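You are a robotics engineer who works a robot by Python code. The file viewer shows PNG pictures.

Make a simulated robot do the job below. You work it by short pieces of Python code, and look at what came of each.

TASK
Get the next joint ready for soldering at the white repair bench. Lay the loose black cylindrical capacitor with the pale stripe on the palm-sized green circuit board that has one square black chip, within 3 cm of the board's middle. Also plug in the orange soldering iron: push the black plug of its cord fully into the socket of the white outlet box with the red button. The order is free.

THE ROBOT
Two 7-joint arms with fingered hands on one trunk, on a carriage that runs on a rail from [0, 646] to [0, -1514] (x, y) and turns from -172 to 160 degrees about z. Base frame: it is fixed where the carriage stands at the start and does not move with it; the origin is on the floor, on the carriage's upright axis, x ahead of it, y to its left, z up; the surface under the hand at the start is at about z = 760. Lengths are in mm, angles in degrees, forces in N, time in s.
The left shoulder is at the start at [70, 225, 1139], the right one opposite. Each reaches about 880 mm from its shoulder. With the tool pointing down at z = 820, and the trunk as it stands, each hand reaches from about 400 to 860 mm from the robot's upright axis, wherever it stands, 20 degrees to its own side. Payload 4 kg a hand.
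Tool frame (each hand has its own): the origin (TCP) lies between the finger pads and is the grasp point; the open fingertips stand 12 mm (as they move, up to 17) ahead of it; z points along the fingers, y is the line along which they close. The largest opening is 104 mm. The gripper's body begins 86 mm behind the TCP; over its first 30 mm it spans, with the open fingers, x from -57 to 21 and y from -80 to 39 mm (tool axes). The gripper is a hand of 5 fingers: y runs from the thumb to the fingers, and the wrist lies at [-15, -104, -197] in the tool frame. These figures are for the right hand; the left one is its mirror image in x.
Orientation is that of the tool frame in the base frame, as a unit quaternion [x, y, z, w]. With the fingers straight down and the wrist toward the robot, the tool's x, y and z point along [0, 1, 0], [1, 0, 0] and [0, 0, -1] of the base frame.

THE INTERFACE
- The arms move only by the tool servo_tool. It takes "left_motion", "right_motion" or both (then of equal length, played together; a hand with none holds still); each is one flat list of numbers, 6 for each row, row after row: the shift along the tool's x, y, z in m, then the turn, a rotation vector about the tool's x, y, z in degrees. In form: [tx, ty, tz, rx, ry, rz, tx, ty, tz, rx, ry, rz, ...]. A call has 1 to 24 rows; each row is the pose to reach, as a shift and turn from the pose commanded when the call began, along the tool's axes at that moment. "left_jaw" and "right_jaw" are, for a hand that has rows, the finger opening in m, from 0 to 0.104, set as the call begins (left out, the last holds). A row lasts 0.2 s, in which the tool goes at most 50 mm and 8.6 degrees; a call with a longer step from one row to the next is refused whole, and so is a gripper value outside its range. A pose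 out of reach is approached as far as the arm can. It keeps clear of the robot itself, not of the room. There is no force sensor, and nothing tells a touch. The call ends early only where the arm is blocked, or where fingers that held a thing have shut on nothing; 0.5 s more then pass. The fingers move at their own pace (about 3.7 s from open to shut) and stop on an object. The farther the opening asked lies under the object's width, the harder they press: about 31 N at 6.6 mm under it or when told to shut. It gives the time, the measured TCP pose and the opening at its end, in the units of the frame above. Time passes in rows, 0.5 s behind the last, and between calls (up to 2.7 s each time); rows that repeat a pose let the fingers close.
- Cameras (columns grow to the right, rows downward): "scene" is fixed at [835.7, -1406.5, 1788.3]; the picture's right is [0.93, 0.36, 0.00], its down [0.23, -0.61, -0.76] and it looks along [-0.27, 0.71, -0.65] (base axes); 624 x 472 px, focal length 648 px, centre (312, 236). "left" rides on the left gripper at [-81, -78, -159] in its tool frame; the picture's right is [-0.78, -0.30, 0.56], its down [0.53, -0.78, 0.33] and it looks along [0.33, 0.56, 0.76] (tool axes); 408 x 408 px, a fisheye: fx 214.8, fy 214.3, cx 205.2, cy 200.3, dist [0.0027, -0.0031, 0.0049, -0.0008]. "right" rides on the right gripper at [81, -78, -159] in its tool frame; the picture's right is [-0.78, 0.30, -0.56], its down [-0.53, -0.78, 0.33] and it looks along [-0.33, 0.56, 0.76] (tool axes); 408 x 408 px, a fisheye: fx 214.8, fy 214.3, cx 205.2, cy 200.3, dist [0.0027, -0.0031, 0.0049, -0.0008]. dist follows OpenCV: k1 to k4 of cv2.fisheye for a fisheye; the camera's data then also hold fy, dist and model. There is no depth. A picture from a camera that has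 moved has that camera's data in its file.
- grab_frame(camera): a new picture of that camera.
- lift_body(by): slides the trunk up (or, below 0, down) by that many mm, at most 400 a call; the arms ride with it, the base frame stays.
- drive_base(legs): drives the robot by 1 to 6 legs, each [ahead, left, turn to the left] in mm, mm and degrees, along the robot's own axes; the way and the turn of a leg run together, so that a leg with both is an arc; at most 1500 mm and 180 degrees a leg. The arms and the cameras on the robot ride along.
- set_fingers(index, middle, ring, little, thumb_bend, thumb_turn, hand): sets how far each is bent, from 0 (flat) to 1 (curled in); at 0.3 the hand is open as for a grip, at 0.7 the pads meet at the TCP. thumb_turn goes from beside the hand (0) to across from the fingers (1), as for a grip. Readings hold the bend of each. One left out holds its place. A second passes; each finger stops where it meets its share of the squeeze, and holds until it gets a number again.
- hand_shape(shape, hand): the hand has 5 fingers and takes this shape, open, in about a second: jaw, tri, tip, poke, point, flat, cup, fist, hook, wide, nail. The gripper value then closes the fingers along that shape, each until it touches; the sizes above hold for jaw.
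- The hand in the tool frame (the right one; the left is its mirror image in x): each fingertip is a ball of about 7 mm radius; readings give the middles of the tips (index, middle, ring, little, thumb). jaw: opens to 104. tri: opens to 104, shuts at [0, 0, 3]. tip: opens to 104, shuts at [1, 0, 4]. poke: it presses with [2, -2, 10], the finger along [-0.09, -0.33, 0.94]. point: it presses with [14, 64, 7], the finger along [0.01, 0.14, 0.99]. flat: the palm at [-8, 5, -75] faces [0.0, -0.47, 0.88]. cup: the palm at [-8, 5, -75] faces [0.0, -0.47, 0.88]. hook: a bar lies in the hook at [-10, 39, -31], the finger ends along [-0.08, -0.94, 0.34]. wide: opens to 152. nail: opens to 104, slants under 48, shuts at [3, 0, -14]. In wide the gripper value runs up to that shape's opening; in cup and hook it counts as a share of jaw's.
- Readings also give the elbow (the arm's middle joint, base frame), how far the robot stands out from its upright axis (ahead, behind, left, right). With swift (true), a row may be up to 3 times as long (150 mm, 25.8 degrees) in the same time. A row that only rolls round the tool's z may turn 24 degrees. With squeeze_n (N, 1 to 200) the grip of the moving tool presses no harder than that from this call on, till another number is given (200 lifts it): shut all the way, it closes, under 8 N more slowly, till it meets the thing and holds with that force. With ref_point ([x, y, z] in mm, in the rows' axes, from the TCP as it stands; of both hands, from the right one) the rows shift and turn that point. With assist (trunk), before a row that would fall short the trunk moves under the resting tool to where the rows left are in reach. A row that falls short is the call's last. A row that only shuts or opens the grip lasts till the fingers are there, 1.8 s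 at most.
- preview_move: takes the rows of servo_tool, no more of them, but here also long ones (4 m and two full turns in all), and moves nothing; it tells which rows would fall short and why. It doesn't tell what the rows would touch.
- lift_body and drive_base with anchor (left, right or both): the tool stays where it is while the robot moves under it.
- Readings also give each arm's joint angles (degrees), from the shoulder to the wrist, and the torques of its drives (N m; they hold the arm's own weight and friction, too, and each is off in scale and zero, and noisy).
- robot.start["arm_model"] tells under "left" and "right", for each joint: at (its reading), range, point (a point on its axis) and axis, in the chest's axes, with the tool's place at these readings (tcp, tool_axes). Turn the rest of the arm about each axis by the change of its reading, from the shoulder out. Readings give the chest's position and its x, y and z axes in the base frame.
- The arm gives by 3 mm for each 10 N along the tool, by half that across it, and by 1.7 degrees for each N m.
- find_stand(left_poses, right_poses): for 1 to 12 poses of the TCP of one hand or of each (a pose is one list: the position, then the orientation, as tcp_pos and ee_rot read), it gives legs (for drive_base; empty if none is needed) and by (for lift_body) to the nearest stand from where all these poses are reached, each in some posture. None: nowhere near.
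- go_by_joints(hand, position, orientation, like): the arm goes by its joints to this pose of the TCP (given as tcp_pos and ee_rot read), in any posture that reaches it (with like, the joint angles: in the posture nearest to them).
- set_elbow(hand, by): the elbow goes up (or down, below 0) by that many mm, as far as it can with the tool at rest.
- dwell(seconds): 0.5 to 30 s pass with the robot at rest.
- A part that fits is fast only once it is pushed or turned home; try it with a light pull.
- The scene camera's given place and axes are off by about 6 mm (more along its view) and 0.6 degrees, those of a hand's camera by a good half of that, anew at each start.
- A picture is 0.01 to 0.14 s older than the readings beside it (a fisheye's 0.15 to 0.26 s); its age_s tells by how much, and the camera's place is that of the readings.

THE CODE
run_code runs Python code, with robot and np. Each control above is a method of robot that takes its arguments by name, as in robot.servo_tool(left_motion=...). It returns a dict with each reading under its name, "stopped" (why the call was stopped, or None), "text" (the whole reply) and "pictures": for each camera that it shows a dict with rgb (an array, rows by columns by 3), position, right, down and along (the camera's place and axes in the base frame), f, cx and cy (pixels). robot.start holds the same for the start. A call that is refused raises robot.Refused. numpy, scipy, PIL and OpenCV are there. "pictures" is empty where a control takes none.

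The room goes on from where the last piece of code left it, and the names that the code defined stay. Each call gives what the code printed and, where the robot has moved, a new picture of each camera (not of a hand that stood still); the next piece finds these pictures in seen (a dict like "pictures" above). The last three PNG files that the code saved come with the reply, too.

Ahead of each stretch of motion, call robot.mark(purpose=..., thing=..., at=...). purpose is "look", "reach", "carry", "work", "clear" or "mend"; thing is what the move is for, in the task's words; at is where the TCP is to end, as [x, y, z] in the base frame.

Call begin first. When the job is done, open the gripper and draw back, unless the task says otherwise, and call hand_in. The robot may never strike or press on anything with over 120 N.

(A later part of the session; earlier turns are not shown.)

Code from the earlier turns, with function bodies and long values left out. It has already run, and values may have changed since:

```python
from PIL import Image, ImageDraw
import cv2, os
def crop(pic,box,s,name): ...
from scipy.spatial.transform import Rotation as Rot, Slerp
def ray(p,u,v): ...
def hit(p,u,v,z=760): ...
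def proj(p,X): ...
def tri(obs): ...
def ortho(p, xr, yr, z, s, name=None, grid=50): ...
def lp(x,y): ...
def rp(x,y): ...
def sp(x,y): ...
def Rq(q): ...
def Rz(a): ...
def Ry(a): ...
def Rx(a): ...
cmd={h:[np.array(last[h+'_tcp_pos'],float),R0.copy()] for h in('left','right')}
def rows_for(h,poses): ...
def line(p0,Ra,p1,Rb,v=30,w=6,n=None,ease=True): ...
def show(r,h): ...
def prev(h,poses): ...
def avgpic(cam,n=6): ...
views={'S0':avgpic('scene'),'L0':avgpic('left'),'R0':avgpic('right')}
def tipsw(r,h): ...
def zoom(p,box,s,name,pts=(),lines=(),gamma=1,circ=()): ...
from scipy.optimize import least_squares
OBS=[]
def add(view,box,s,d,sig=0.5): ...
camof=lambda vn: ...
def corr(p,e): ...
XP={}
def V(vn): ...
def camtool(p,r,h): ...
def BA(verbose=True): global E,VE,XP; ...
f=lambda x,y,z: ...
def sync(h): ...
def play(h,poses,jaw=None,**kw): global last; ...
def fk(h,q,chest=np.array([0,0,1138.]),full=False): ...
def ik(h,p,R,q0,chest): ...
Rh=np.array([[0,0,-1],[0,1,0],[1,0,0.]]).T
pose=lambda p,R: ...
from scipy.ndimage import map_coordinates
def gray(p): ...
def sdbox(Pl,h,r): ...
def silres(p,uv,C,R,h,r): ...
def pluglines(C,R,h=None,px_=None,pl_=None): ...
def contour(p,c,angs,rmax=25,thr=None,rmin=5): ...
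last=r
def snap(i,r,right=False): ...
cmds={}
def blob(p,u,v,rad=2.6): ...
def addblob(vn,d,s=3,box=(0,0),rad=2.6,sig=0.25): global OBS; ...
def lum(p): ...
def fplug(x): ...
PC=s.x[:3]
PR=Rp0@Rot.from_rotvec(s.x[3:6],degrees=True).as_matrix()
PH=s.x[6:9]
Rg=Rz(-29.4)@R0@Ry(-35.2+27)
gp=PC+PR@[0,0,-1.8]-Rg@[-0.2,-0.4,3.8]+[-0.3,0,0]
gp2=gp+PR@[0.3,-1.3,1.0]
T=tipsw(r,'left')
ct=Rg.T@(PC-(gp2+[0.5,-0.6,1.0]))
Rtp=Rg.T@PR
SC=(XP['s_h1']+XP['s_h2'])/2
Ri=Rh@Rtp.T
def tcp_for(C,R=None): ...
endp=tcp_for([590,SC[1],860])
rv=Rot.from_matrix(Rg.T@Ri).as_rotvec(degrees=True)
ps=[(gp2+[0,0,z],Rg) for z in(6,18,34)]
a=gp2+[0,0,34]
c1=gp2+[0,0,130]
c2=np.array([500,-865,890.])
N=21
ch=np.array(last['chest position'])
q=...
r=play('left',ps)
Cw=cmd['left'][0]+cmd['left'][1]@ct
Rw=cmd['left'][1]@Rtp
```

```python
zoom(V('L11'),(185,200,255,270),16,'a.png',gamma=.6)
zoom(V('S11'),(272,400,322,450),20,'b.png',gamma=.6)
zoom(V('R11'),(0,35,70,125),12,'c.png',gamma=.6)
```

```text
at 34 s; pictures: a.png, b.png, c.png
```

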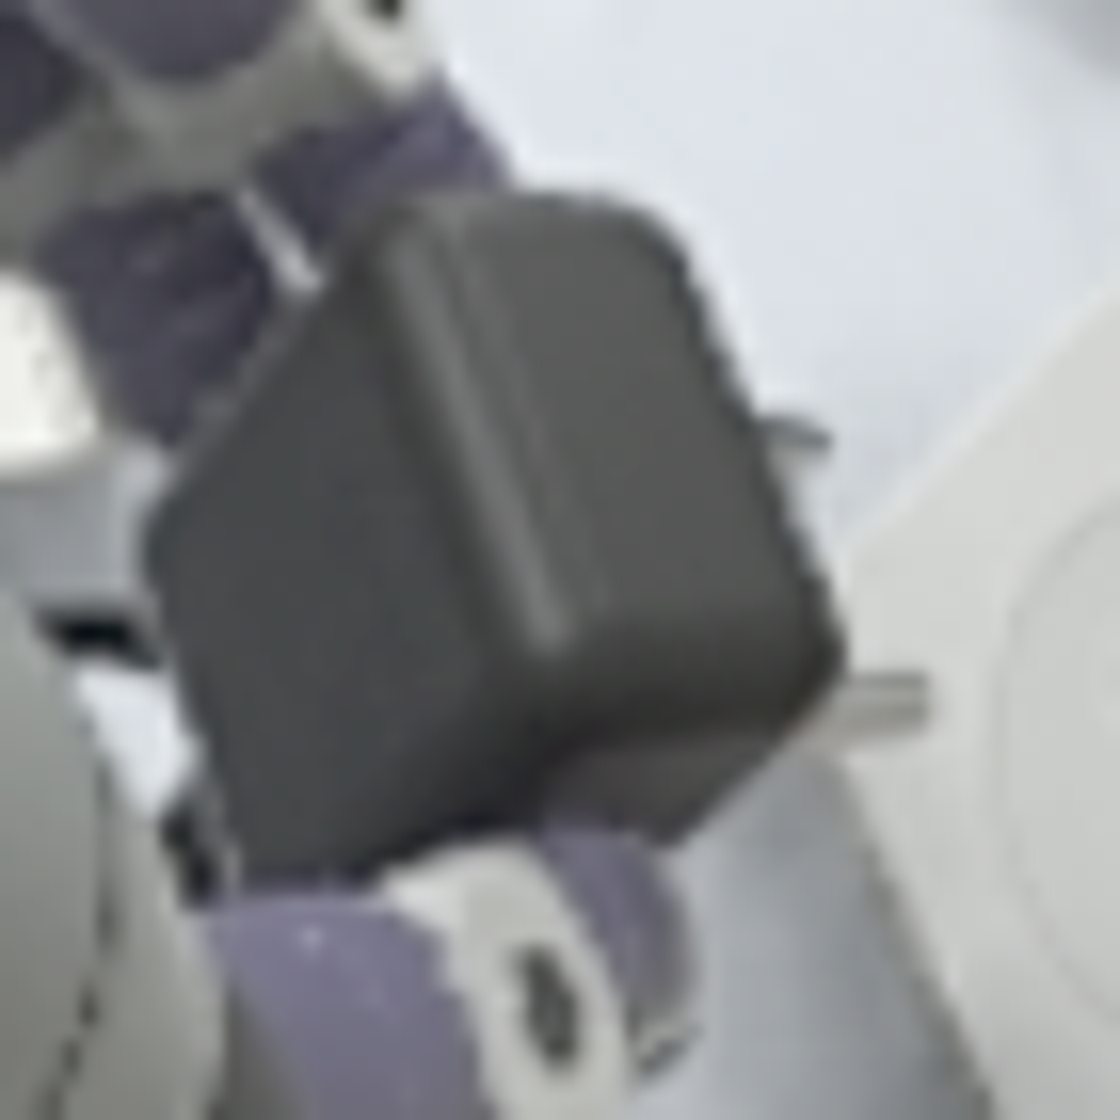

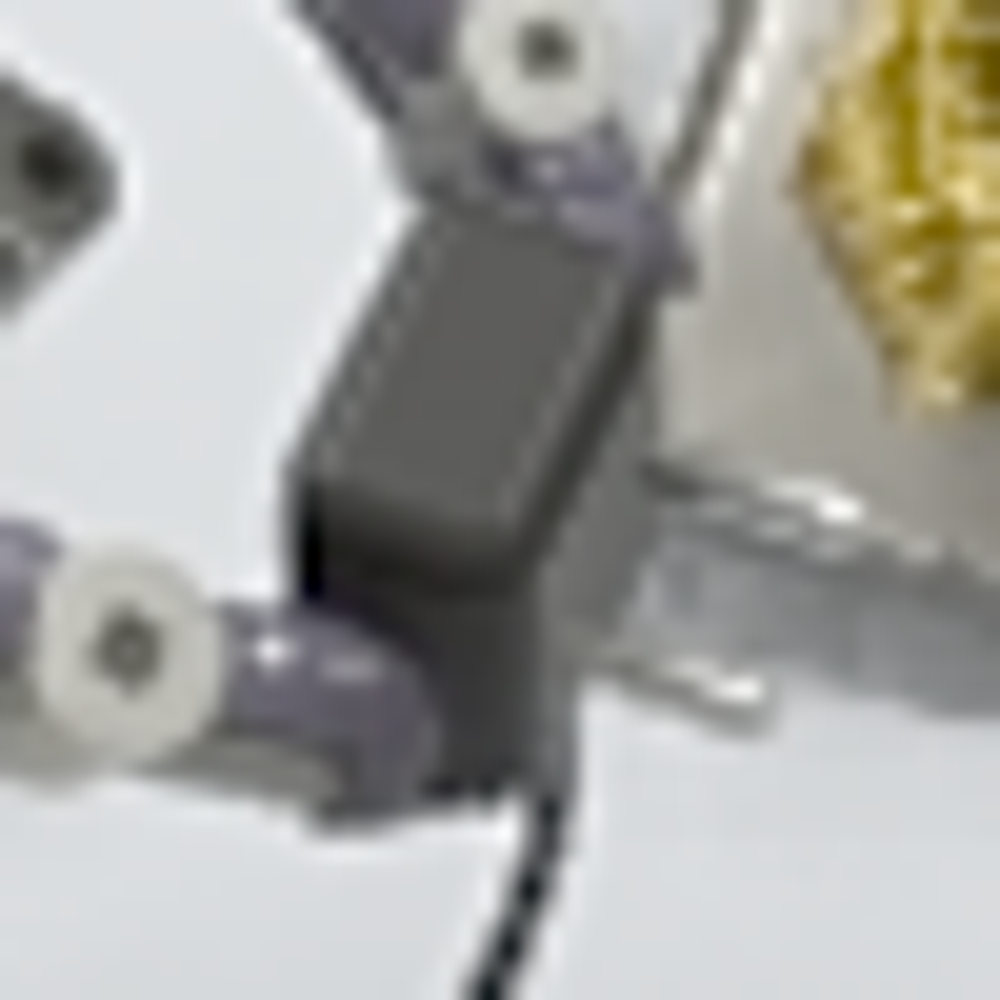

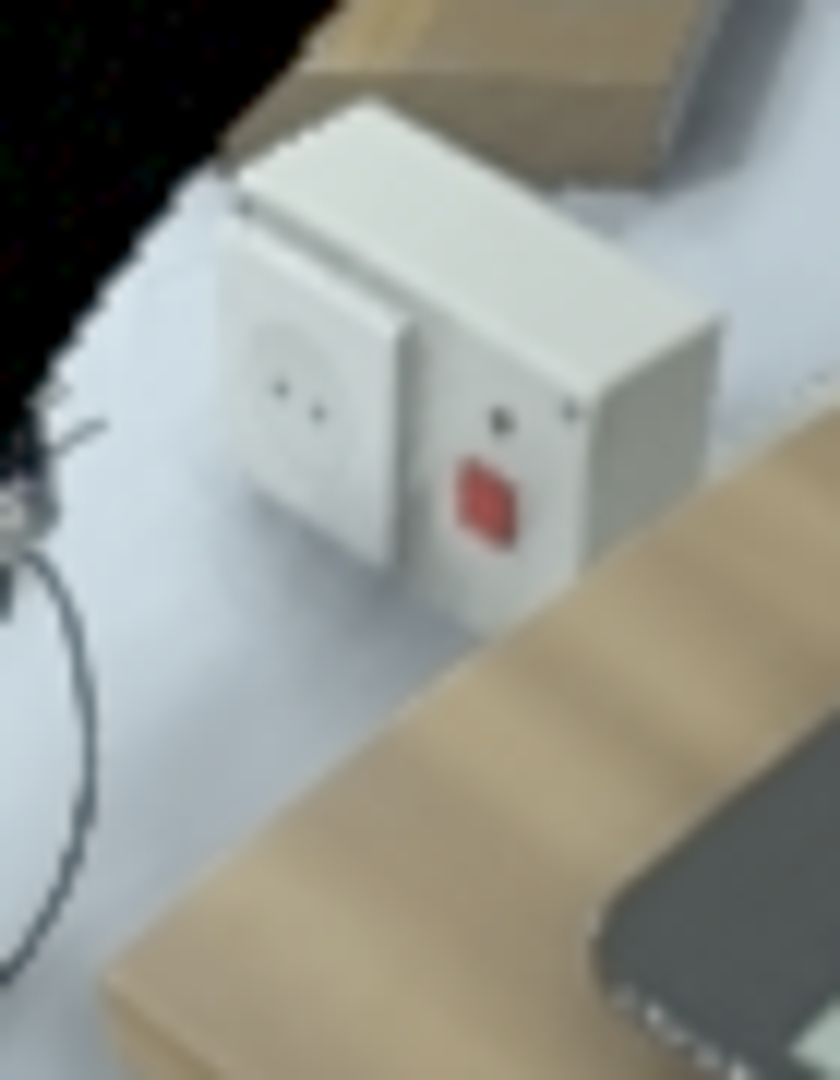

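```python
addblob('L11',{'s_h1':(770,727),'s_h2':(787,763)},rad=3)
addblob('L11',{'s_lamp':(905,871),'s_scTR':(965,913)},rad=4,sig=.4)
add('L11',(0,0),3,{'s_red':(858,895),'s_scTL':(812,619),'s_scBR':(811,976),'t_f1':(264,524),'t_f2':(265,546),'t_g1':(220,562),'t_w1':(173,560),'rtip':(378,239),'ytip':(388,220),'pump':(367,182),'b_fr':(477,244),'b_nr':(409,234),'b_nl':(406,203)},0.7)
add('L11',(160,180),8,{'s_pTL':(843,219),'s_pTR':(1070,648),'s_pBR':(757,846),'s_pBL':(583,465),'h_th':(474,662),'h_dip':(386,152),'h_pip':(252,19)},0.6)
add('S11',(272,400),20,{'h_th':(128,648),'h_dip':(542,47)},0.3)
add('S11',(170,300),5,{'h_pip':(595,455)},0.4)
addblob('L9',{'s_h1':(156,107.5),'s_h2':(163.5,98),'s_lamp':(180,58.5),'s_scTR':(184.5,40)},s=1)
add('L9',(0,0),1,{'s_red':(189,70),'s_scTL':(123.5,101.5),'s_scBR':(210.5,81.5)},0.8)
print([o for o in OBS if o[0]=='L9'])
OBS=[o for o in OBS if o[1] not in('t_wool','t_g1','t_w1')]
BA(('s_','t_','h_','rtip','ytip','b_','pump'))
```

```text
[('L9', 's_h1', np.float64(154.93021116960125), np.float64(106.64686876021057), 0.25), ('L9', 's_h2', np.float64(162.9470516648793), np.float64(97.71811089174167), 0.25), ('L9', 's_lamp', np.float64(179.28457389428263), np.float64(57.9100693481276), 0.25), ('L9', 's_scTR', np.float64(184.66930821118834), np.float64(40.11822443830198), 0.25), ('L9', 's_red', 188.5, 69.5, 0.8), ('L9', 's_scTL', 123.0, 101.0, 0.8), ('L9', 's_scBR', 210.0, 81.0, 0.8)]
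E [[-2.08  1.49 -7.4  -0.32 -0.24 -0.11]
 [-2.26 -0.78 -4.11 -0.48  0.36  0.34]
 [ 0.26  2.44  0.36 -0.33  0.18 -0.07]] sd [[3.24 3.15 3.48 0.13 0.13 0.16]
 [0.88 0.8  1.25 0.13 0.15 0.13]
 [1.78 2.21 2.03 0.21 0.19 0.16]] rms 0.4787171033058993
{'L0': array([ 0.22,  0.44,  0.64, -0.11, -0.05,  0.05]), 'L1': array([ 0.29,  0.84, -0.08, -0.18, -0.02, -0.07]), 'L11': array([-0.29, -0.51,  0.67, -0.05,  0.14,  0.31]), 'L2': array([-0.87,  0.38, -1.8 , -0.03, -0.06, -0.04]), 'L4': array([ 0.14, -0.69, -0.26,  0.07,  0.04,  0.07]), 'L7': array([ 0.25, -0.53, -0.23,  0.1 ,  0.09, -0.02]), 'L8': array([ 0.12,  0.09,  0.34,  0.03,  0.02, -0.04]), 'L9': array([-0.31, -0.13, -0.14,  0.02, -0.04, -0.04]), 'R0': array([ 0.05,  0.23, -0.1 , -0.06, -0.01, -0.  ]), 'R7': array([-0.01,  0.1 ,  0.13, -0.03,  0.07, -0.03])}
b_fl [682.48 -82.64 770.96] [1.34 1.61 2.16] {'L0': (0.1, -0.1), 'R0': (-0.2, -0.3), 'S0': (-0.1, 0.1)}
b_fr [ 685.88 -205.12  770.66] [1.22 1.03 1.63] {'L0': (0.2, -0.1), 'R0': (0.3, -0.0), 'S0': (-0.0, -0.5), 'L4': (0.1, 0.3), 'L11': (1.0, 0.8)}
b_nl [600.86 -84.1  769.97] [1.11 1.43 1.94] {'L0': (-0.1, -0.2), 'R0': (-0.4, -0.1), 'S0': (-0.2, 0.1), 'L4': (0.0, -0.1), 'L11': (-0.3, -0.3)}
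b_nr [ 603.91 -207.32  769.44] [1.01 0.91 1.54] {'L0': (0.2, 0.1), 'R0': (0.7, 0.0), 'S0': (-0.2, 0.2), 'L1': (-0.2, -0.1), 'L4': (0.1, 0.4), 'L11': (1.4, -0.2)}
h_dip [ 586.21 -830.26  882.06] [0.91 1.09 1.35] {'L11': (-0.0, -0.2), 'S11': (-0.0, 0.1)}
h_pip [ 565.42 -823.01  894.42] [0.92 1.24 1.41] {'L11': (0.1, 0.2), 'S11': (0.0, -0.2)}
h_th [ 575.23 -891.78  877.41] [0.96 0.97 1.37] {'L11': (0.0, -0.2), 'S11': (-0.0, 0.1)}
pump [550.51 -15.64 767.75] [1.1  1.65 1.81] {'L0': (0.3, 0.0), 'R0': (0.1, 0.2), 'S0': (-0.0, 0.0), 'L1': (-0.2, -0.0), 'L2': (0.3, 0.1), 'L4': (-0.9, 0.0), 'L11': (0.1, 0.3)}
rtip [ 558.69 -259.52  771.73] [0.95 0.89 1.38] {'L0': (0.1, -0.0), 'R0': (-0.1, -0.4), 'S0': (-0.1, 0.0), 'L1': (0.2, 0.5), 'L2': (-0.0, -0.5), 'L4': (-0.4, -0.5), 'L11': (-0.4, 0.2)}
s_bTL [ 749.84 -815.31  865.83] [1.37 1.11 1.56] {'L7': (-0.2, -0.0), 'R7': (0.3, 0.6), 'S7': (-0.1, -0.2)}
s_bTR [ 748.52 -970.72  867.07] [2.03 1.25 1.89] {'L7': (0.1, 0.1), 'R7': (0.1, -0.2)}
s_h1 [ 691.2  -851.46  817.38] [1.27 0.8  1.29] {'R7': (-0.1, -0.1), 'L8': (-0.1, 0.1), 'L7': (-0.1, -0.1), 'L11': (-0.0, 0.0), 'L9': (0.1, -0.0)}
s_h2 [ 691.31 -870.44  817.43] [1.27 0.82 1.31] {'R7': (0.1, 0.0), 'L8': (-0.0, -0.1), 'L7': (-0.1, 0.1), 'L11': (-0.0, 0.0), 'L9': (0.1, 0.0)}
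s_lamp [ 700.1  -938.61  843.11] [1.4  0.94 1.36] {'R7': (-0.0, -0.0), 'L8': (-0.0, -0.0), 'L7': (0.0, -0.1), 'L11': (-0.1, 0.0), 'L9': (-0.0, 0.0)}
s_pBL [ 691.46 -820.31  778.42] [3.57 1.46 3.66] {'L7': (0.4, 0.3), 'L11': (0.9, -0.3)}
s_pBR [ 692.77 -901.25  775.75] [2.15 1.06 2.44] {'L7': (0.0, -0.2), 'R7': (0.3, -0.3), 'L11': (-0.7, -0.1)}
s_pTL [ 693.79 -819.7   856.92] [1.34 1.07 1.47] {'L7': (0.3, -0.4), 'R7': (-0.0, 0.1), 'S7': (0.6, -0.2), 'L11': (-0.4, -0.4)}
s_pTR [ 693.82 -901.19  856.93] [1.26 0.96 1.38] {'L7': (0.1, -0.3), 'R7': (-0.0, 0.4), 'S7': (0.2, -0.0), 'L11': (-0.1, -0.4)}
s_red [ 696.46 -938.47  817.76] [1.63 1.04 1.64] {'L7': (0.1, -0.1), 'R7': (-0.0, -0.2), 'L8': (-0.1, 0.2), 'L11': (-0.2, 0.2), 'L9': (-0.1, -0.0)}
s_scBR [ 699.93 -965.87  767.71] [2.57 1.43 2.62] {'L7': (0.0, 0.1), 'L8': (0.3, -0.0), 'L11': (0.2, -0.1), 'L9': (-0.0, 0.1)}
s_scTL [ 700.   -822.93  861.55] [1.26 0.89 1.29] {'L7': (-0.1, 0.1), 'R7': (-0.2, -0.0), 'S7': (-0.4, 0.5), 'L8': (0.1, 0.3), 'L11': (0.5, 0.4), 'L9': (-2.0, -0.2)}
s_scTR [ 700.19 -966.08  860.85] [1.43 0.98 1.37] {'R7': (-0.0, -0.0), 'L8': (0.0, -0.1), 'L7': (-0.0, 0.1), 'L11': (0.0, 0.1), 'L9': (-0.0, 0.0)}
t_f1 [ 480.36 -685.76  761.2 ] [0.97 1.12 1.28] {'S7': (0.1, -0.1), 'L7': (0.1, -0.0), 'L8': (-0.1, -0.3), 'L11': (-0.4, -0.2)}
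t_f2 [ 482.05 -701.    760.52] [0.97 1.24 2.04] {'S7': (0.1, 0.1), 'L7': (0.2, -0.1), 'L8': (-0.0, 0.1), 'L11': (-0.0, -0.2)}
t_p1 [ 511.  -603.5  767.4] [1.12 1.92 2.58] {'S7': (0.2, -0.4), 'L7': (-0.1, 0.2), 'L8': (0.3, -0.3)}
ytip [ 575.39 -195.69  774.77] [1.09 1.06 1.7 ] {'L0': (0.0, -0.2), 'R0': (0.7, -0.8), 'S0': (-0.2, -0.2), 'L1': (0.3, 0.4), 'L11': (0.8, 0.4)}
at 34 s; pictures: none, as the robot has not moved
```

```python
from scipy.spatial import ConvexHull
sph=Rot.random(600,random_state=1).apply([0,0,1.])
def outline(p,C,R,h,r,step=1.0):
    cs=np.array([[a,b,c] for a in(-1,1) for b in(-1,1) for c in(-1,1)])*(np.array(h)-r)
    X=C+((cs[:,None]+r*sph[None]).reshape(-1,3))@R.T
    uv=proj(p,X); H=uv[ConvexHull(uv).vertices]; H=np.vstack([H,H[:1]])
    d=np.r_[0,np.cumsum(np.linalg.norm(np.diff(H,axis=0),axis=1))]; t=np.arange(0,d[-1],step)
    Q=np.stack([np.interp(t,d,H[:,0]),np.interp(t,d,H[:,1])],1)
    tg_=np.roll(Q,-1,0)-np.roll(Q,1,0); n=np.stack([tg_[:,1],-tg_[:,0]],1); n/=np.linalg.norm(n,axis=1)[:,None]
    n*=np.sign(((Q-Q.mean(0))*n).sum(1))[:,None]
    return Q,n
def edges(p,C,R,h,r,w=2.5,mind=35,inmax=75):
    g=gray(p); Q,n=outline(p,C,R,h,r); out=[]; t=np.arange(-w-1.5,w+1.51,.05)
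    for q_,n_ in zip(Q,n):
        val=map_coordinates(g,[q_[1]+t*n_[1],q_[0]+t*n_[0]],order=1)
        d=val[30:]-val[:-30]; i=np.argmax(d[15:-15])+30
        lo=val[i-30:i-15].mean(); hi=val[i+15:i+30].mean()
        if hi-lo<mind or lo>inmax: continue
        j=i-20+np.argmax(val[i-20:i+20]>(lo+hi)/2); out.append(q_+t[j]*n_)
    return np.array(out)
def drawfit(vn,C,R,h,r,ed,box,s,name,pins=None):
    p=V(vn); im=zoom(p,box,s,name,gamma=.6,lines=[[C+R@[0,9.5*i,h[2]],C+R@[0,9.5*i,pins]] for i in(-1,1)] if pins else []); d=ImageDraw.Draw(im)
    Q,n=outline(p,C,R,h,r); d.line([tuple((q_+.5-box[:2])*s) for q_ in Q],fill=(0,255,0))
    for e in ed:
        u,v=(e+.5-box[:2])*s; d.ellipse([u-2,v-2,u+2,v+2],fill='red')
    im.save(name)
rest=['S7','L7','L8','L9']; held=['S11','L11']
x=np.r_[PC,0,0,0,Cw+[2,-2,0],0,0,0,PH,4.0,30.5,np.zeros(9),0,0]
PRb=PR.copy()
def unpack(x):
    return x[:3],PRb@Rot.from_rotvec(x[3:6],degrees=True).as_matrix(),x[6:9],Rh@Rot.from_rotvec(x[9:12],degrees=True).as_matrix(),x[12:15],x[15],x[16]
def posefor(x,vn):
    C0,Ra,C1,Rb,h,rr,pt=unpack(x)
    if vn in held: return C1,Rb
    i=rest.index(vn); return (C0+(x[14+3*i:17+3*i] if i else 0)),Ra
pin11=[('L11',1,185+820/16-.5,200+449/16-.5),('L11',-1,185+918/16-.5,200+708/16-.5),('S11',-1,272+762/20-.5,400+712/20-.5),('S11',1,272+853/20-.5,400+530/20-.5)]
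VV={vn:V(vn) for vn in rest+held}
def ff(x):
    C0,Ra,C1,Rb,h,rr,pt=unpack(x); res=[x[17:26]/.5,[(rr-4)/1.5,(pt-h[2]-19)/2,x[26]/.25,x[27]/.25]]
    for vn in rest+held:
        C,R=posefor(x,vn); mmpp=np.linalg.norm(C-VV[vn]['position'])/VV[vn]['f']
        res.append((silres(VV[vn],ED[vn],C,R,h,rr)/mmpp-x[26+(vn[0]=='L')])/.35)
    for vn,i,u,v in pin11: res.append((proj(VV[vn],C1+Rb@[0,9.5*i,pt])-[u,v])/.4)
    return np.concatenate(res)
for w in(3,2,1.2):
    ED={vn:edges(VV[vn],*posefor(x,vn),x[12:15],x[15],w) for vn in rest+held}
    s=least_squares(ff,x,loss='cauchy',x_scale='jac',max_nfev=40); x=s.x
    print(x,np.median(np.abs(s.fun)))
print(np.sqrt(np.diag(np.linalg.inv(s.jac.T@s.jac))),s.fun[-8:]*.4)
C0,Ra,C1,Rb,PH,prad,ptip=unpack(x); xfit=x.copy()
drawfit('L11',C1,Rb,PH,prad,ED['L11'],(185,200,255,270),16,'a.png',ptip)
drawfit('S11',C1,Rb,PH,prad,ED['S11'],(272,400,322,450),20,'b.png',ptip)
drawfit('L9',*posefor(x,'L9'),PH,prad,ED['L9'],(185,205,255,275),16,'c.png',ptip)
```

```text
[ 501.62 -750.08  784.36   -0.2    -0.35   -0.13  592.   -860.4   861.75
    1.6    -0.91   -0.51   20.31   18.22   12.43    6.43   29.89    0.09
    0.04   -0.08   -0.48   -0.65    0.18    0.51    0.15   -1.21   -0.53
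   -0.48] 0.3465144295695046
[ 501.6  -750.08  784.34   -0.37   -0.37   -0.1   591.98 -860.41  861.8
    1.52   -0.75   -0.52   20.29   18.24   12.43    6.54   29.92    0.1
    0.02   -0.07   -0.46   -0.69    0.17    0.45    0.12   -1.05   -0.5
   -0.46] 0.3504285352319478
[ 501.61 -750.09  784.36   -0.45   -0.35   -0.09  591.99 -860.39  861.82
    1.37   -0.8    -0.3    20.27   18.21   12.4     6.54   29.91    0.08
    0.02   -0.09   -0.49   -0.68    0.2     0.4     0.11   -0.99   -0.49
   -0.44] 0.327690462161711
[0.2  0.33 0.51 0.46 0.54 0.37 0.11 0.11 0.17 0.52 0.53 0.59 0.28 0.27
 0.24 0.42 0.39 0.38 0.27 0.49 0.42 0.33 0.55 0.49 0.32 0.82 0.13 0.18] [-0.74 -0.32 -0.02 -0.8   0.15  0.42  0.06  0.06]
at 34 s; pictures: a.png, b.png, c.png
```

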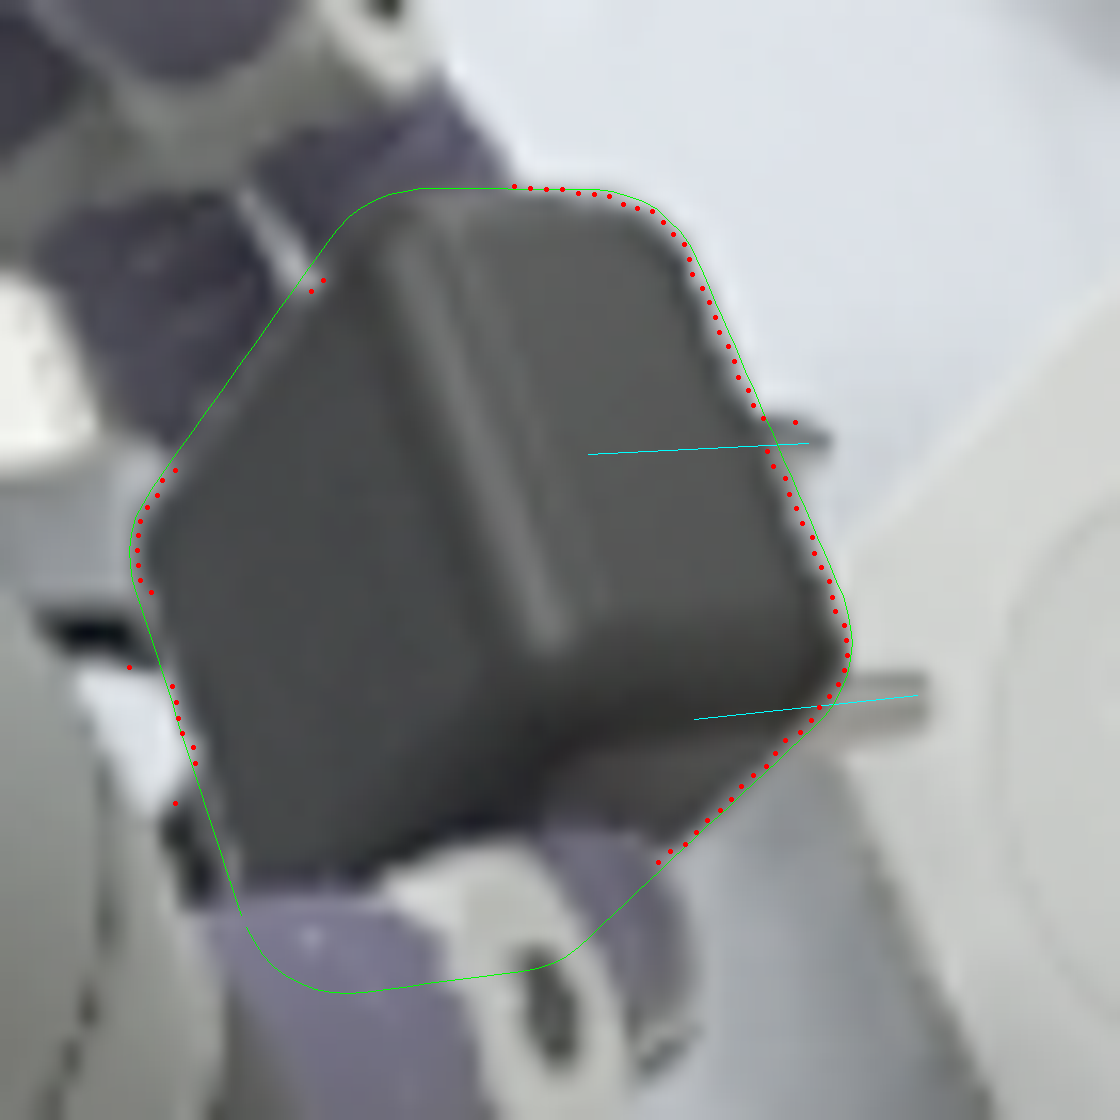

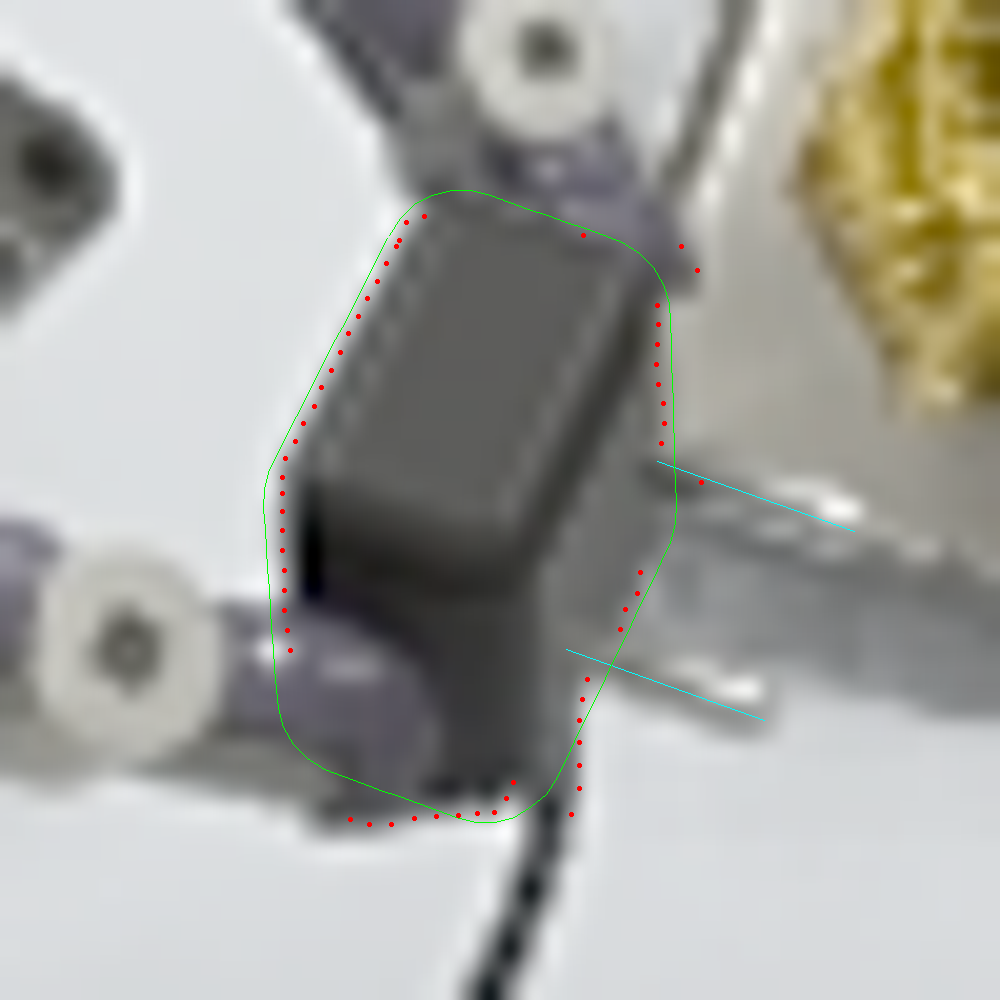

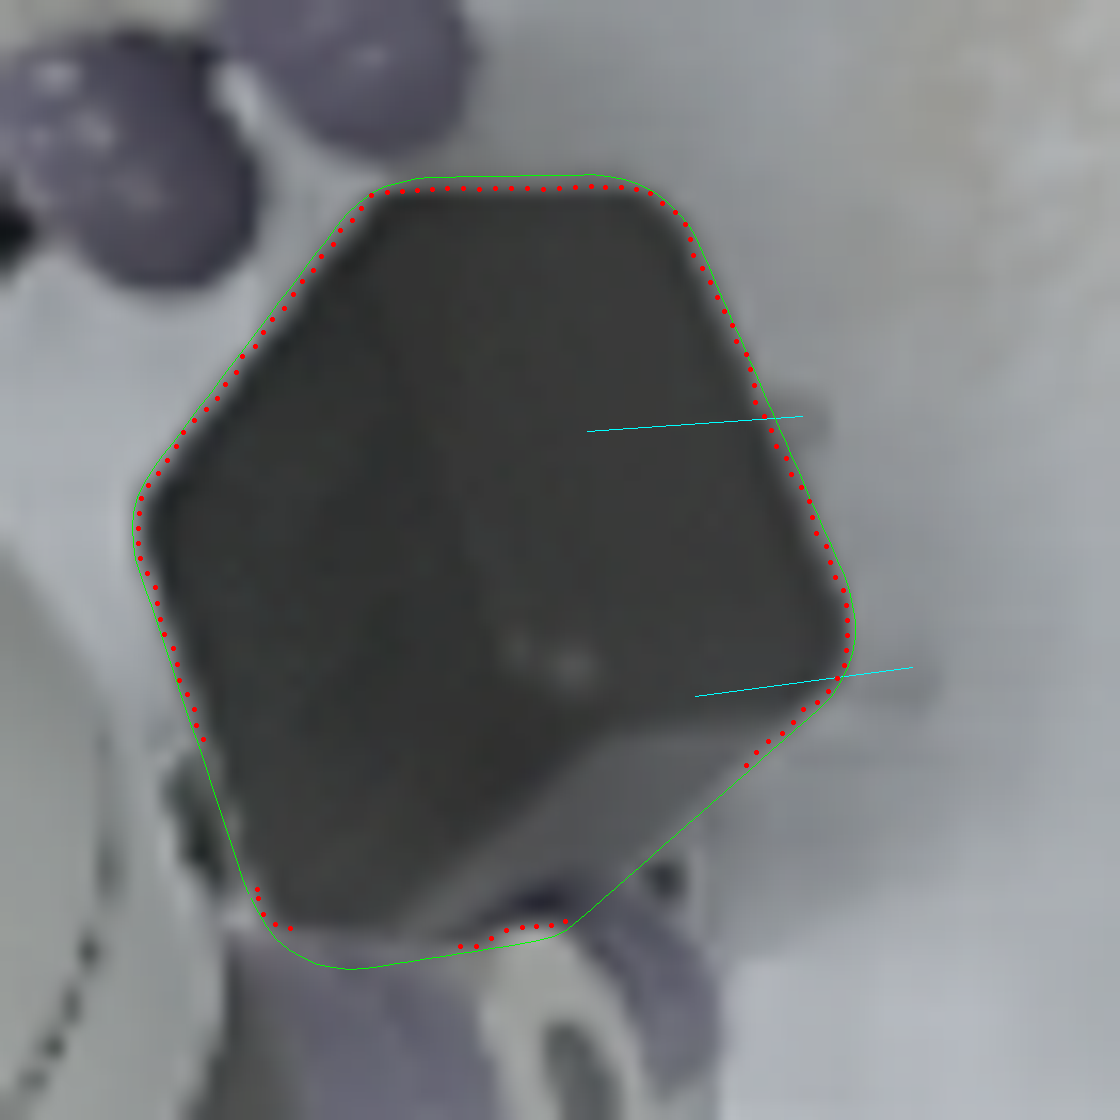

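```python
t1=tri([(V(v),u,w) for v,i,u,w in pin11 if i==1]);t2=tri([(V(v),u,w) for v,i,u,w in pin11 if i==-1]);print(t1,t2,C1+Rb@[0,0,ptip])
tipmid=0.5*((t1[0]+t2[0])/2+C1+Rb@[0,0,30.5])
SC=(XP['s_h1']+XP['s_h2'])/2
p11,R11=cmds[11]
tipt=R11.T@(tipmid-p11)
Rtp=R11.T@Rh@Rot.from_rotvec([1.2,-0.7,-0.2],degrees=True).as_matrix(); Ri=Rh@Rtp.T
# pin tips and plug in the hand camera's frame
def camM(p): return np.array([p['right'],p['down'],p['along']]).T
pv=V('L11'); tipc=camM(pv).T@(tipmid-pv['position']); Rcp=camM(pv).T@Rb; Ccp=camM(pv).T@(C1-pv['position'])
goal=SC+[-6,0,0]-Ri@tipt; print(tipmid,tipt,goal)
a=cmd['left'][0].copy(); c=goal+[-35,0,0]
ps=[]
for (p,R),s_ in zip(line(a,cmd['left'][1],goal,Ri,n=8),np.linspace(0,1,9)[1:]):
    e=0.3*s_+0.7*(3*s_*s_-2*s_**3); ps.append(((1-e)**2*a+2*e*(1-e)*c+e*e*goal,R))
robot.mark(purpose='carry',thing='black plug of the soldering iron',at=[float(x) for x in goal])
r=play('left',ps)
snap(12,r,True)
zoom(V('L12'),(185,195,275,285),12,'a.png',gamma=.7,pts=[XP['s_h1'],XP['s_h2']])
zoom(V('S12'),(260,402,380,472),9,'b.png',gamma=.6)
zoom(V('R12'),(0,35,70,125),12,'c.png',gamma=.6)
```

```text
(array([ 622.16, -852.29,  863.07]), [array([-0.02, -0.24]), array([-0.06,  0.1 ])]) (array([ 621.21, -870.93,  862.71]), [array([-0.  , -0.68]), array([-0.18,  0.35])]) [ 621.89 -861.11  862.24]
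[ 622.08 -861.37  862.57] [-17.35  -0.89  32.58] [ 648.33 -860.58  817.49]
t 36.3 stop None pos [650.0, -860.1, 818.1] q [-0.007, 0.857, 0.003, 0.516] w 26.6
 cmd [ 648.33 -860.58  817.49] roterr [-0.07 -0.28  0.06]
 j [29.0, 11.5, -46.9, 89.7, -39.2, -93.1, 151.3] tq [7.98, 0.12, 4.11, 3.28, -1.68, 0.11, 0.11] elb [246.3, -739.7, 853.2] chest [-0.0, -1016.8, 1138.7]
 tips [[-9.2, 22.0, 3.4], [6.9, 21.9, 4.6], [25.2, -4.0, -66.2], [37.0, -6.3, -70.2], [-0.7, -22.7, 3.4]]
noise 5.7016403592523925
noise 1.083509931180113
noise 3.1694676586837347
at 36 s; pictures: scene, left, a.png, b.png, c.png
```

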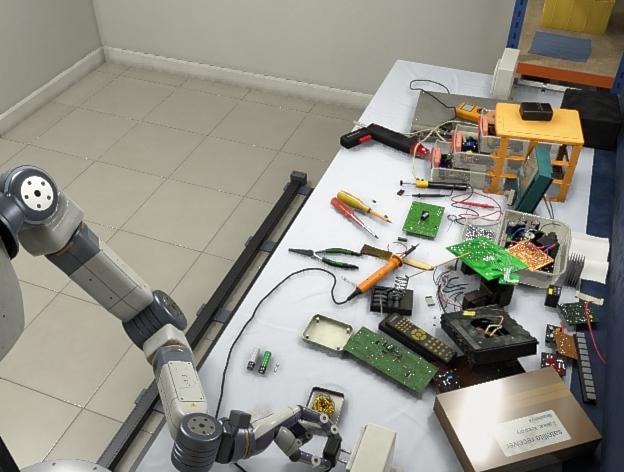

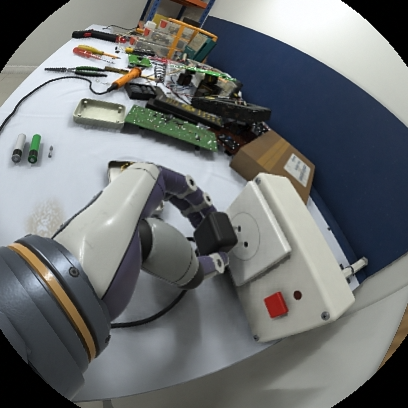

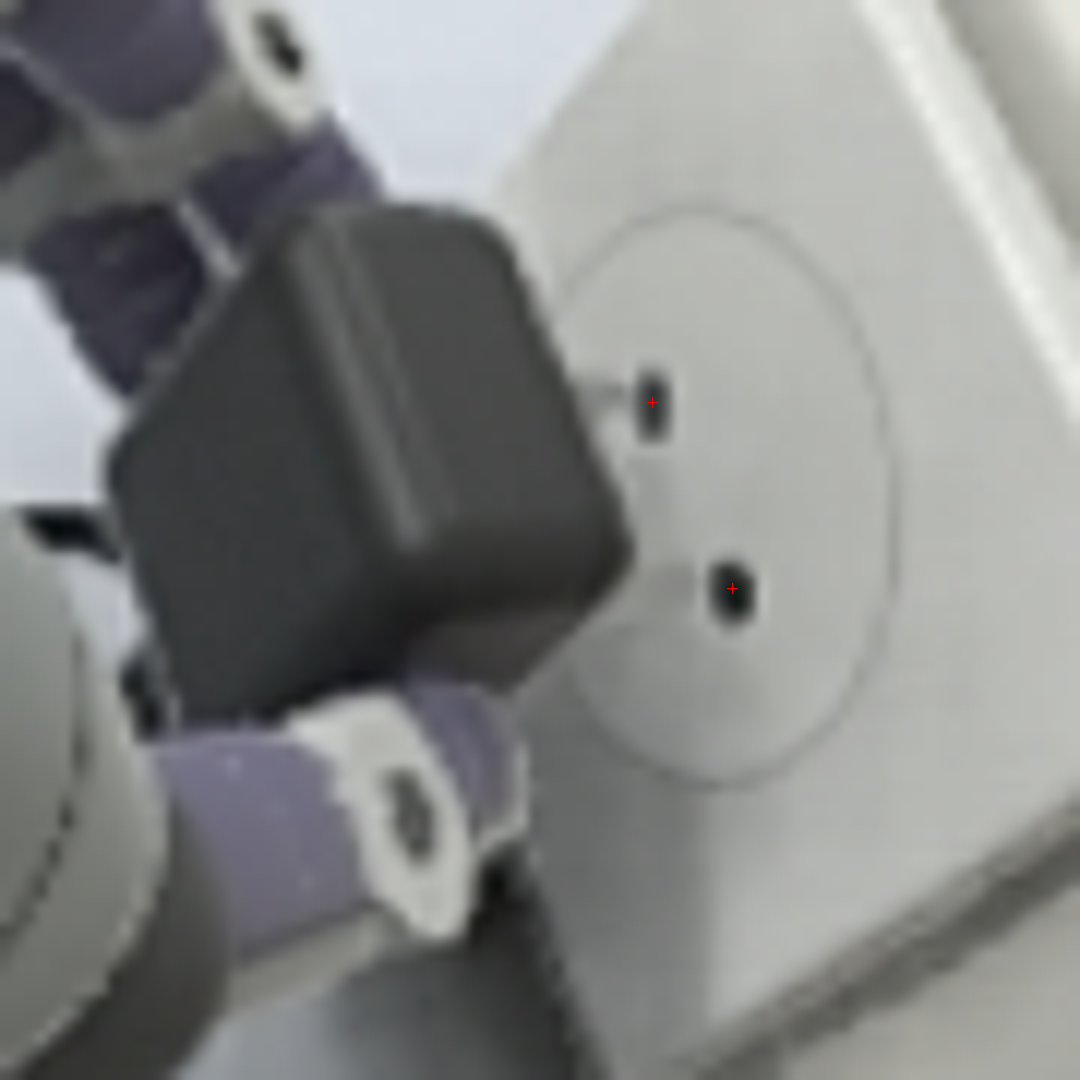

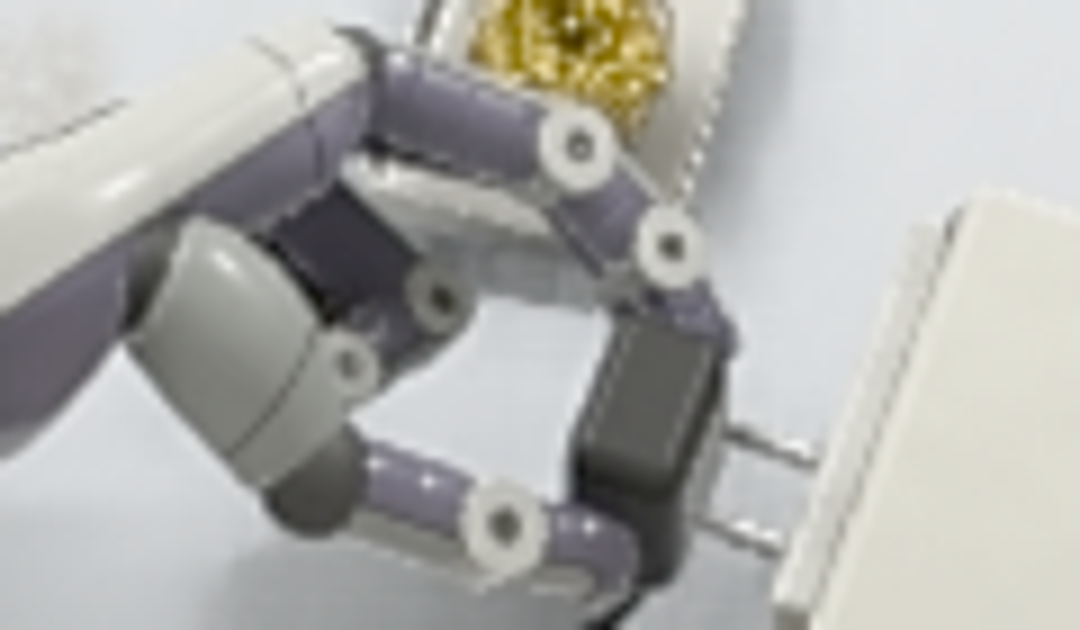

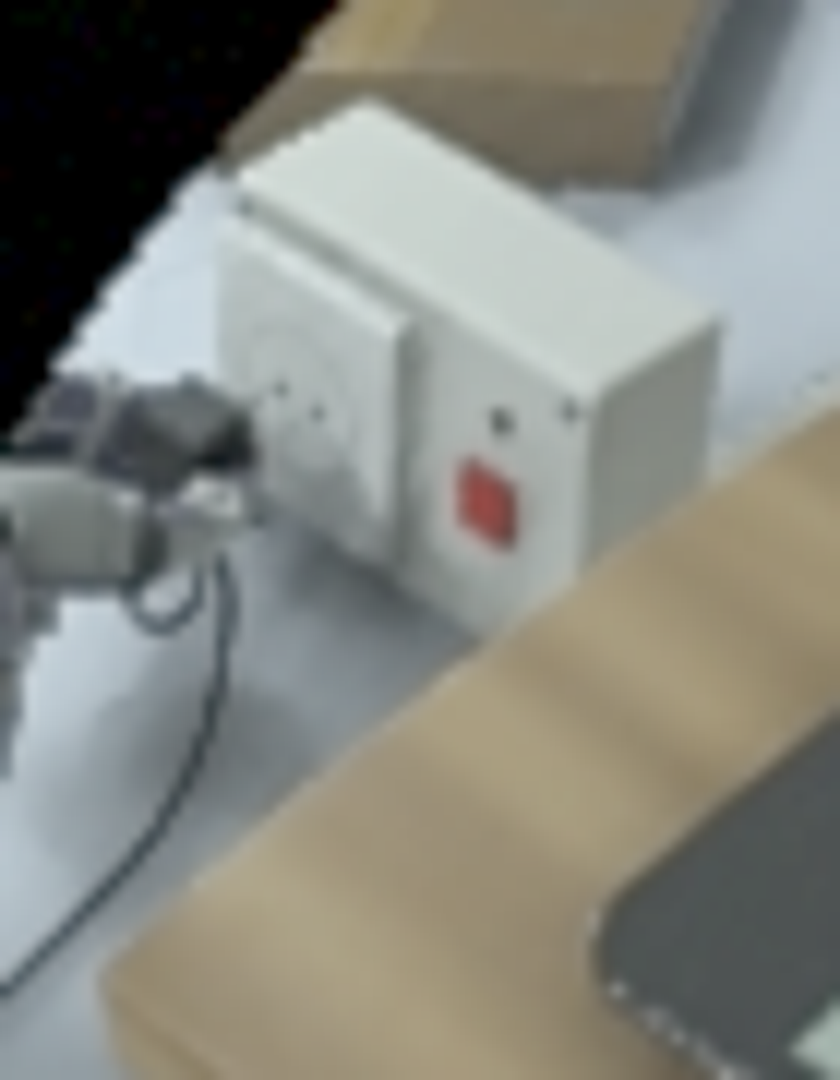

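```python
addblob('L12',{'s_h1':(652,404),'s_h2':(732,592)},12,(185,195),rad=3.3)
addblob('L12',{'s_lamp':(297.5,295),'s_scTR':(325.5,316.5)},1,rad=5,sig=.5)
addblob('L12',{'s_scBR':(255.5,337.5)},1,rad=2.5,sig=.7)
add('L12',(185,195),12,{'k_th':(411,815),'k_dip':(281,46)},0.5)
addblob('S12',{'k_th':(504,523),'k_dip':(671,245)},9,(260,402),rad=2,sig=.3)
addblob('S11',{'h_th':(128,648),'h_dip':(542,47)},20,(272,400),rad=2,sig=.3)
BA(('s_h','h_','k_','s_lamp','s_sc'))
pv=V('L11')
t1=tri([(V(v),u,w) for v,i,u,w in pin11 if i==1]);t2=tri([(V(v),u,w) for v,i,u,w in pin11 if i==-1])
tc=[camM(pv).T@(t[0]-pv['position']) for t in(t1,t2)]
pv=V('L12'); SC=(XP['s_h1']+XP['s_h2'])/2
print('tipmid-SC',pv['position']+camM(pv)@tipc-SC,[pv['position']+camM(pv)@t-XP[k] for t,k in zip(tc,('s_h1','s_h2'))])
print('rot',Rot.from_matrix(Rh.T@camM(pv)@Rcp).as_rotvec(degrees=True))
a=gray(views['L11'])[208:256,192:240].astype(np.float32); b=gray(views['L12'])[208:256,192:240].astype(np.float32)
print(cv2.findTransformECC(np.minimum(a,110),np.minimum(b,100),np.eye(2,3,dtype=np.float32),cv2.MOTION_TRANSLATION))
axl=[[XP[k],XP[k]+[-24,0,0]] for k in('s_h1','s_h2')]
zoom(V('S12'),(315,432,365,472),20,'b.png',gamma=.6,lines=axl)
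p=dict(pv); p['rgb']=((views['L11']['rgb'].astype(float)+views['L12']['rgb'])/2).astype(np.uint8)
zoom(p,(220,215,260,255),25,'a.png',gamma=1,lines=axl)
```

```text
E [[-2.42  1.33 -7.38 -0.33 -0.22 -0.1 ]
 [-2.47 -0.65 -3.87 -0.44  0.42  0.35]
 [ 0.24  2.36  0.41 -0.34  0.18 -0.07]] sd [[3.23 3.11 3.29 0.13 0.13 0.16]
 [0.84 0.76 1.22 0.13 0.14 0.13]
 [1.78 2.19 2.02 0.21 0.18 0.16]] rms 0.471664770092676
{'L0': array([ 0.18,  0.48,  0.69, -0.12, -0.07,  0.05]), 'L1': array([ 0.28,  0.85, -0.13, -0.19, -0.02, -0.07]), 'L11': array([-0.32, -0.46,  0.42, -0.09,  0.12,  0.28]), 'L12': array([0.01, 0.02, 0.49, 0.03, 0.04, 0.06]), 'L2': array([-0.85,  0.39, -1.89, -0.04, -0.07, -0.04]), 'L4': array([ 0.2 , -0.74, -0.3 ,  0.07,  0.05,  0.06]), 'L7': array([ 0.22, -0.51, -0.31,  0.09,  0.08, -0.04]), 'L8': array([ 0.12,  0.08,  0.26,  0.04,  0.03, -0.06]), 'L9': array([-0.31, -0.2 , -0.17,  0.04, -0.04, -0.05]), 'R0': array([ 0.05,  0.23, -0.08, -0.06, -0.  ,  0.01]), 'R7': array([-0.02,  0.1 ,  0.12, -0.03,  0.06, -0.03])}
h_dip [ 586.45 -830.09  881.55] [0.86 1.04 1.34] {'L11': (-0.0, -0.1), 'S11': (-0.0, 0.1)}
h_pip [ 565.3  -823.1   894.36] [0.88 1.2  1.4 ] {'L11': (0.0, 0.2), 'S11': (0.0, -0.2)}
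h_th [ 575.09 -891.88  877.38] [0.9  0.91 1.36] {'L11': (0.0, -0.2), 'S11': (-0.0, 0.1)}
k_dip [ 649.54 -830.36  838.1 ] [0.93 1.06 1.42] {'L12': (0.0, 0.1), 'S12': (0.0, -0.0)}
k_th [ 639.93 -892.44  834.13] [0.97 0.9  1.43] {'L12': (0.0, -0.1), 'S12': (-0.0, 0.0)}
s_h1 [ 690.9  -851.62  817.55] [1.08 0.72 1.21] {'R7': (-0.2, -0.1), 'L8': (-0.0, 0.1), 'L7': (-0.0, -0.0), 'L11': (-0.0, 0.0), 'L9': (0.1, -0.0), 'L12': (0.0, -0.0)}
s_h2 [ 690.95 -870.59  817.59] [1.1  0.73 1.22] {'R7': (0.1, 0.0), 'L8': (0.0, -0.1), 'L7': (-0.1, 0.1), 'L11': (-0.1, 0.0), 'L9': (0.1, 0.0), 'L12': (0.1, -0.0)}
s_lamp [ 700.15 -938.86  843.19] [1.29 0.83 1.29] {'R7': (0.0, -0.0), 'L8': (-0.0, -0.0), 'L7': (0.0, -0.1), 'L11': (0.0, 0.1), 'L9': (-0.1, 0.0), 'L12': (-0.4, -0.1)}
s_scBR [ 698.96 -965.56  768.65] [2.11 1.14 2.35] {'L7': (-0.0, 0.1), 'L8': (0.2, -0.1), 'L11': (0.1, -0.3), 'L9': (-0.1, 0.0), 'L12': (0.1, 0.2)}
s_scTL [ 699.85 -823.09  861.6 ] [1.2  0.83 1.26] {'L7': (-0.1, 0.1), 'R7': (-0.2, -0.0), 'S7': (-0.4, 0.5), 'L8': (0.1, 0.3), 'L11': (0.5, 0.4), 'L9': (-2.0, -0.2)}
s_scTR [ 700.03 -966.16  861.06] [1.36 0.88 1.3 ] {'R7': (-0.0, -0.1), 'L8': (-0.0, -0.1), 'L7': (-0.1, 0.1), 'L11': (0.1, 0.1), 'L9': (-0.1, -0.0), 'L12': (-0.3, 0.1)}
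tipmid-SC [-4.7   0.85  0.99] [array([-4.95,  0.41,  1.56]), array([-5.38,  0.72,  1.25])]
rot [-0.41 -0.67 -0.57]
(0.98605538680645, array([[ 1.  ,  0.  , -0.02],
       [ 0.  ,  1.  , -0.06]], dtype=float32))
at 36 s; pictures: b.png, a.png
```

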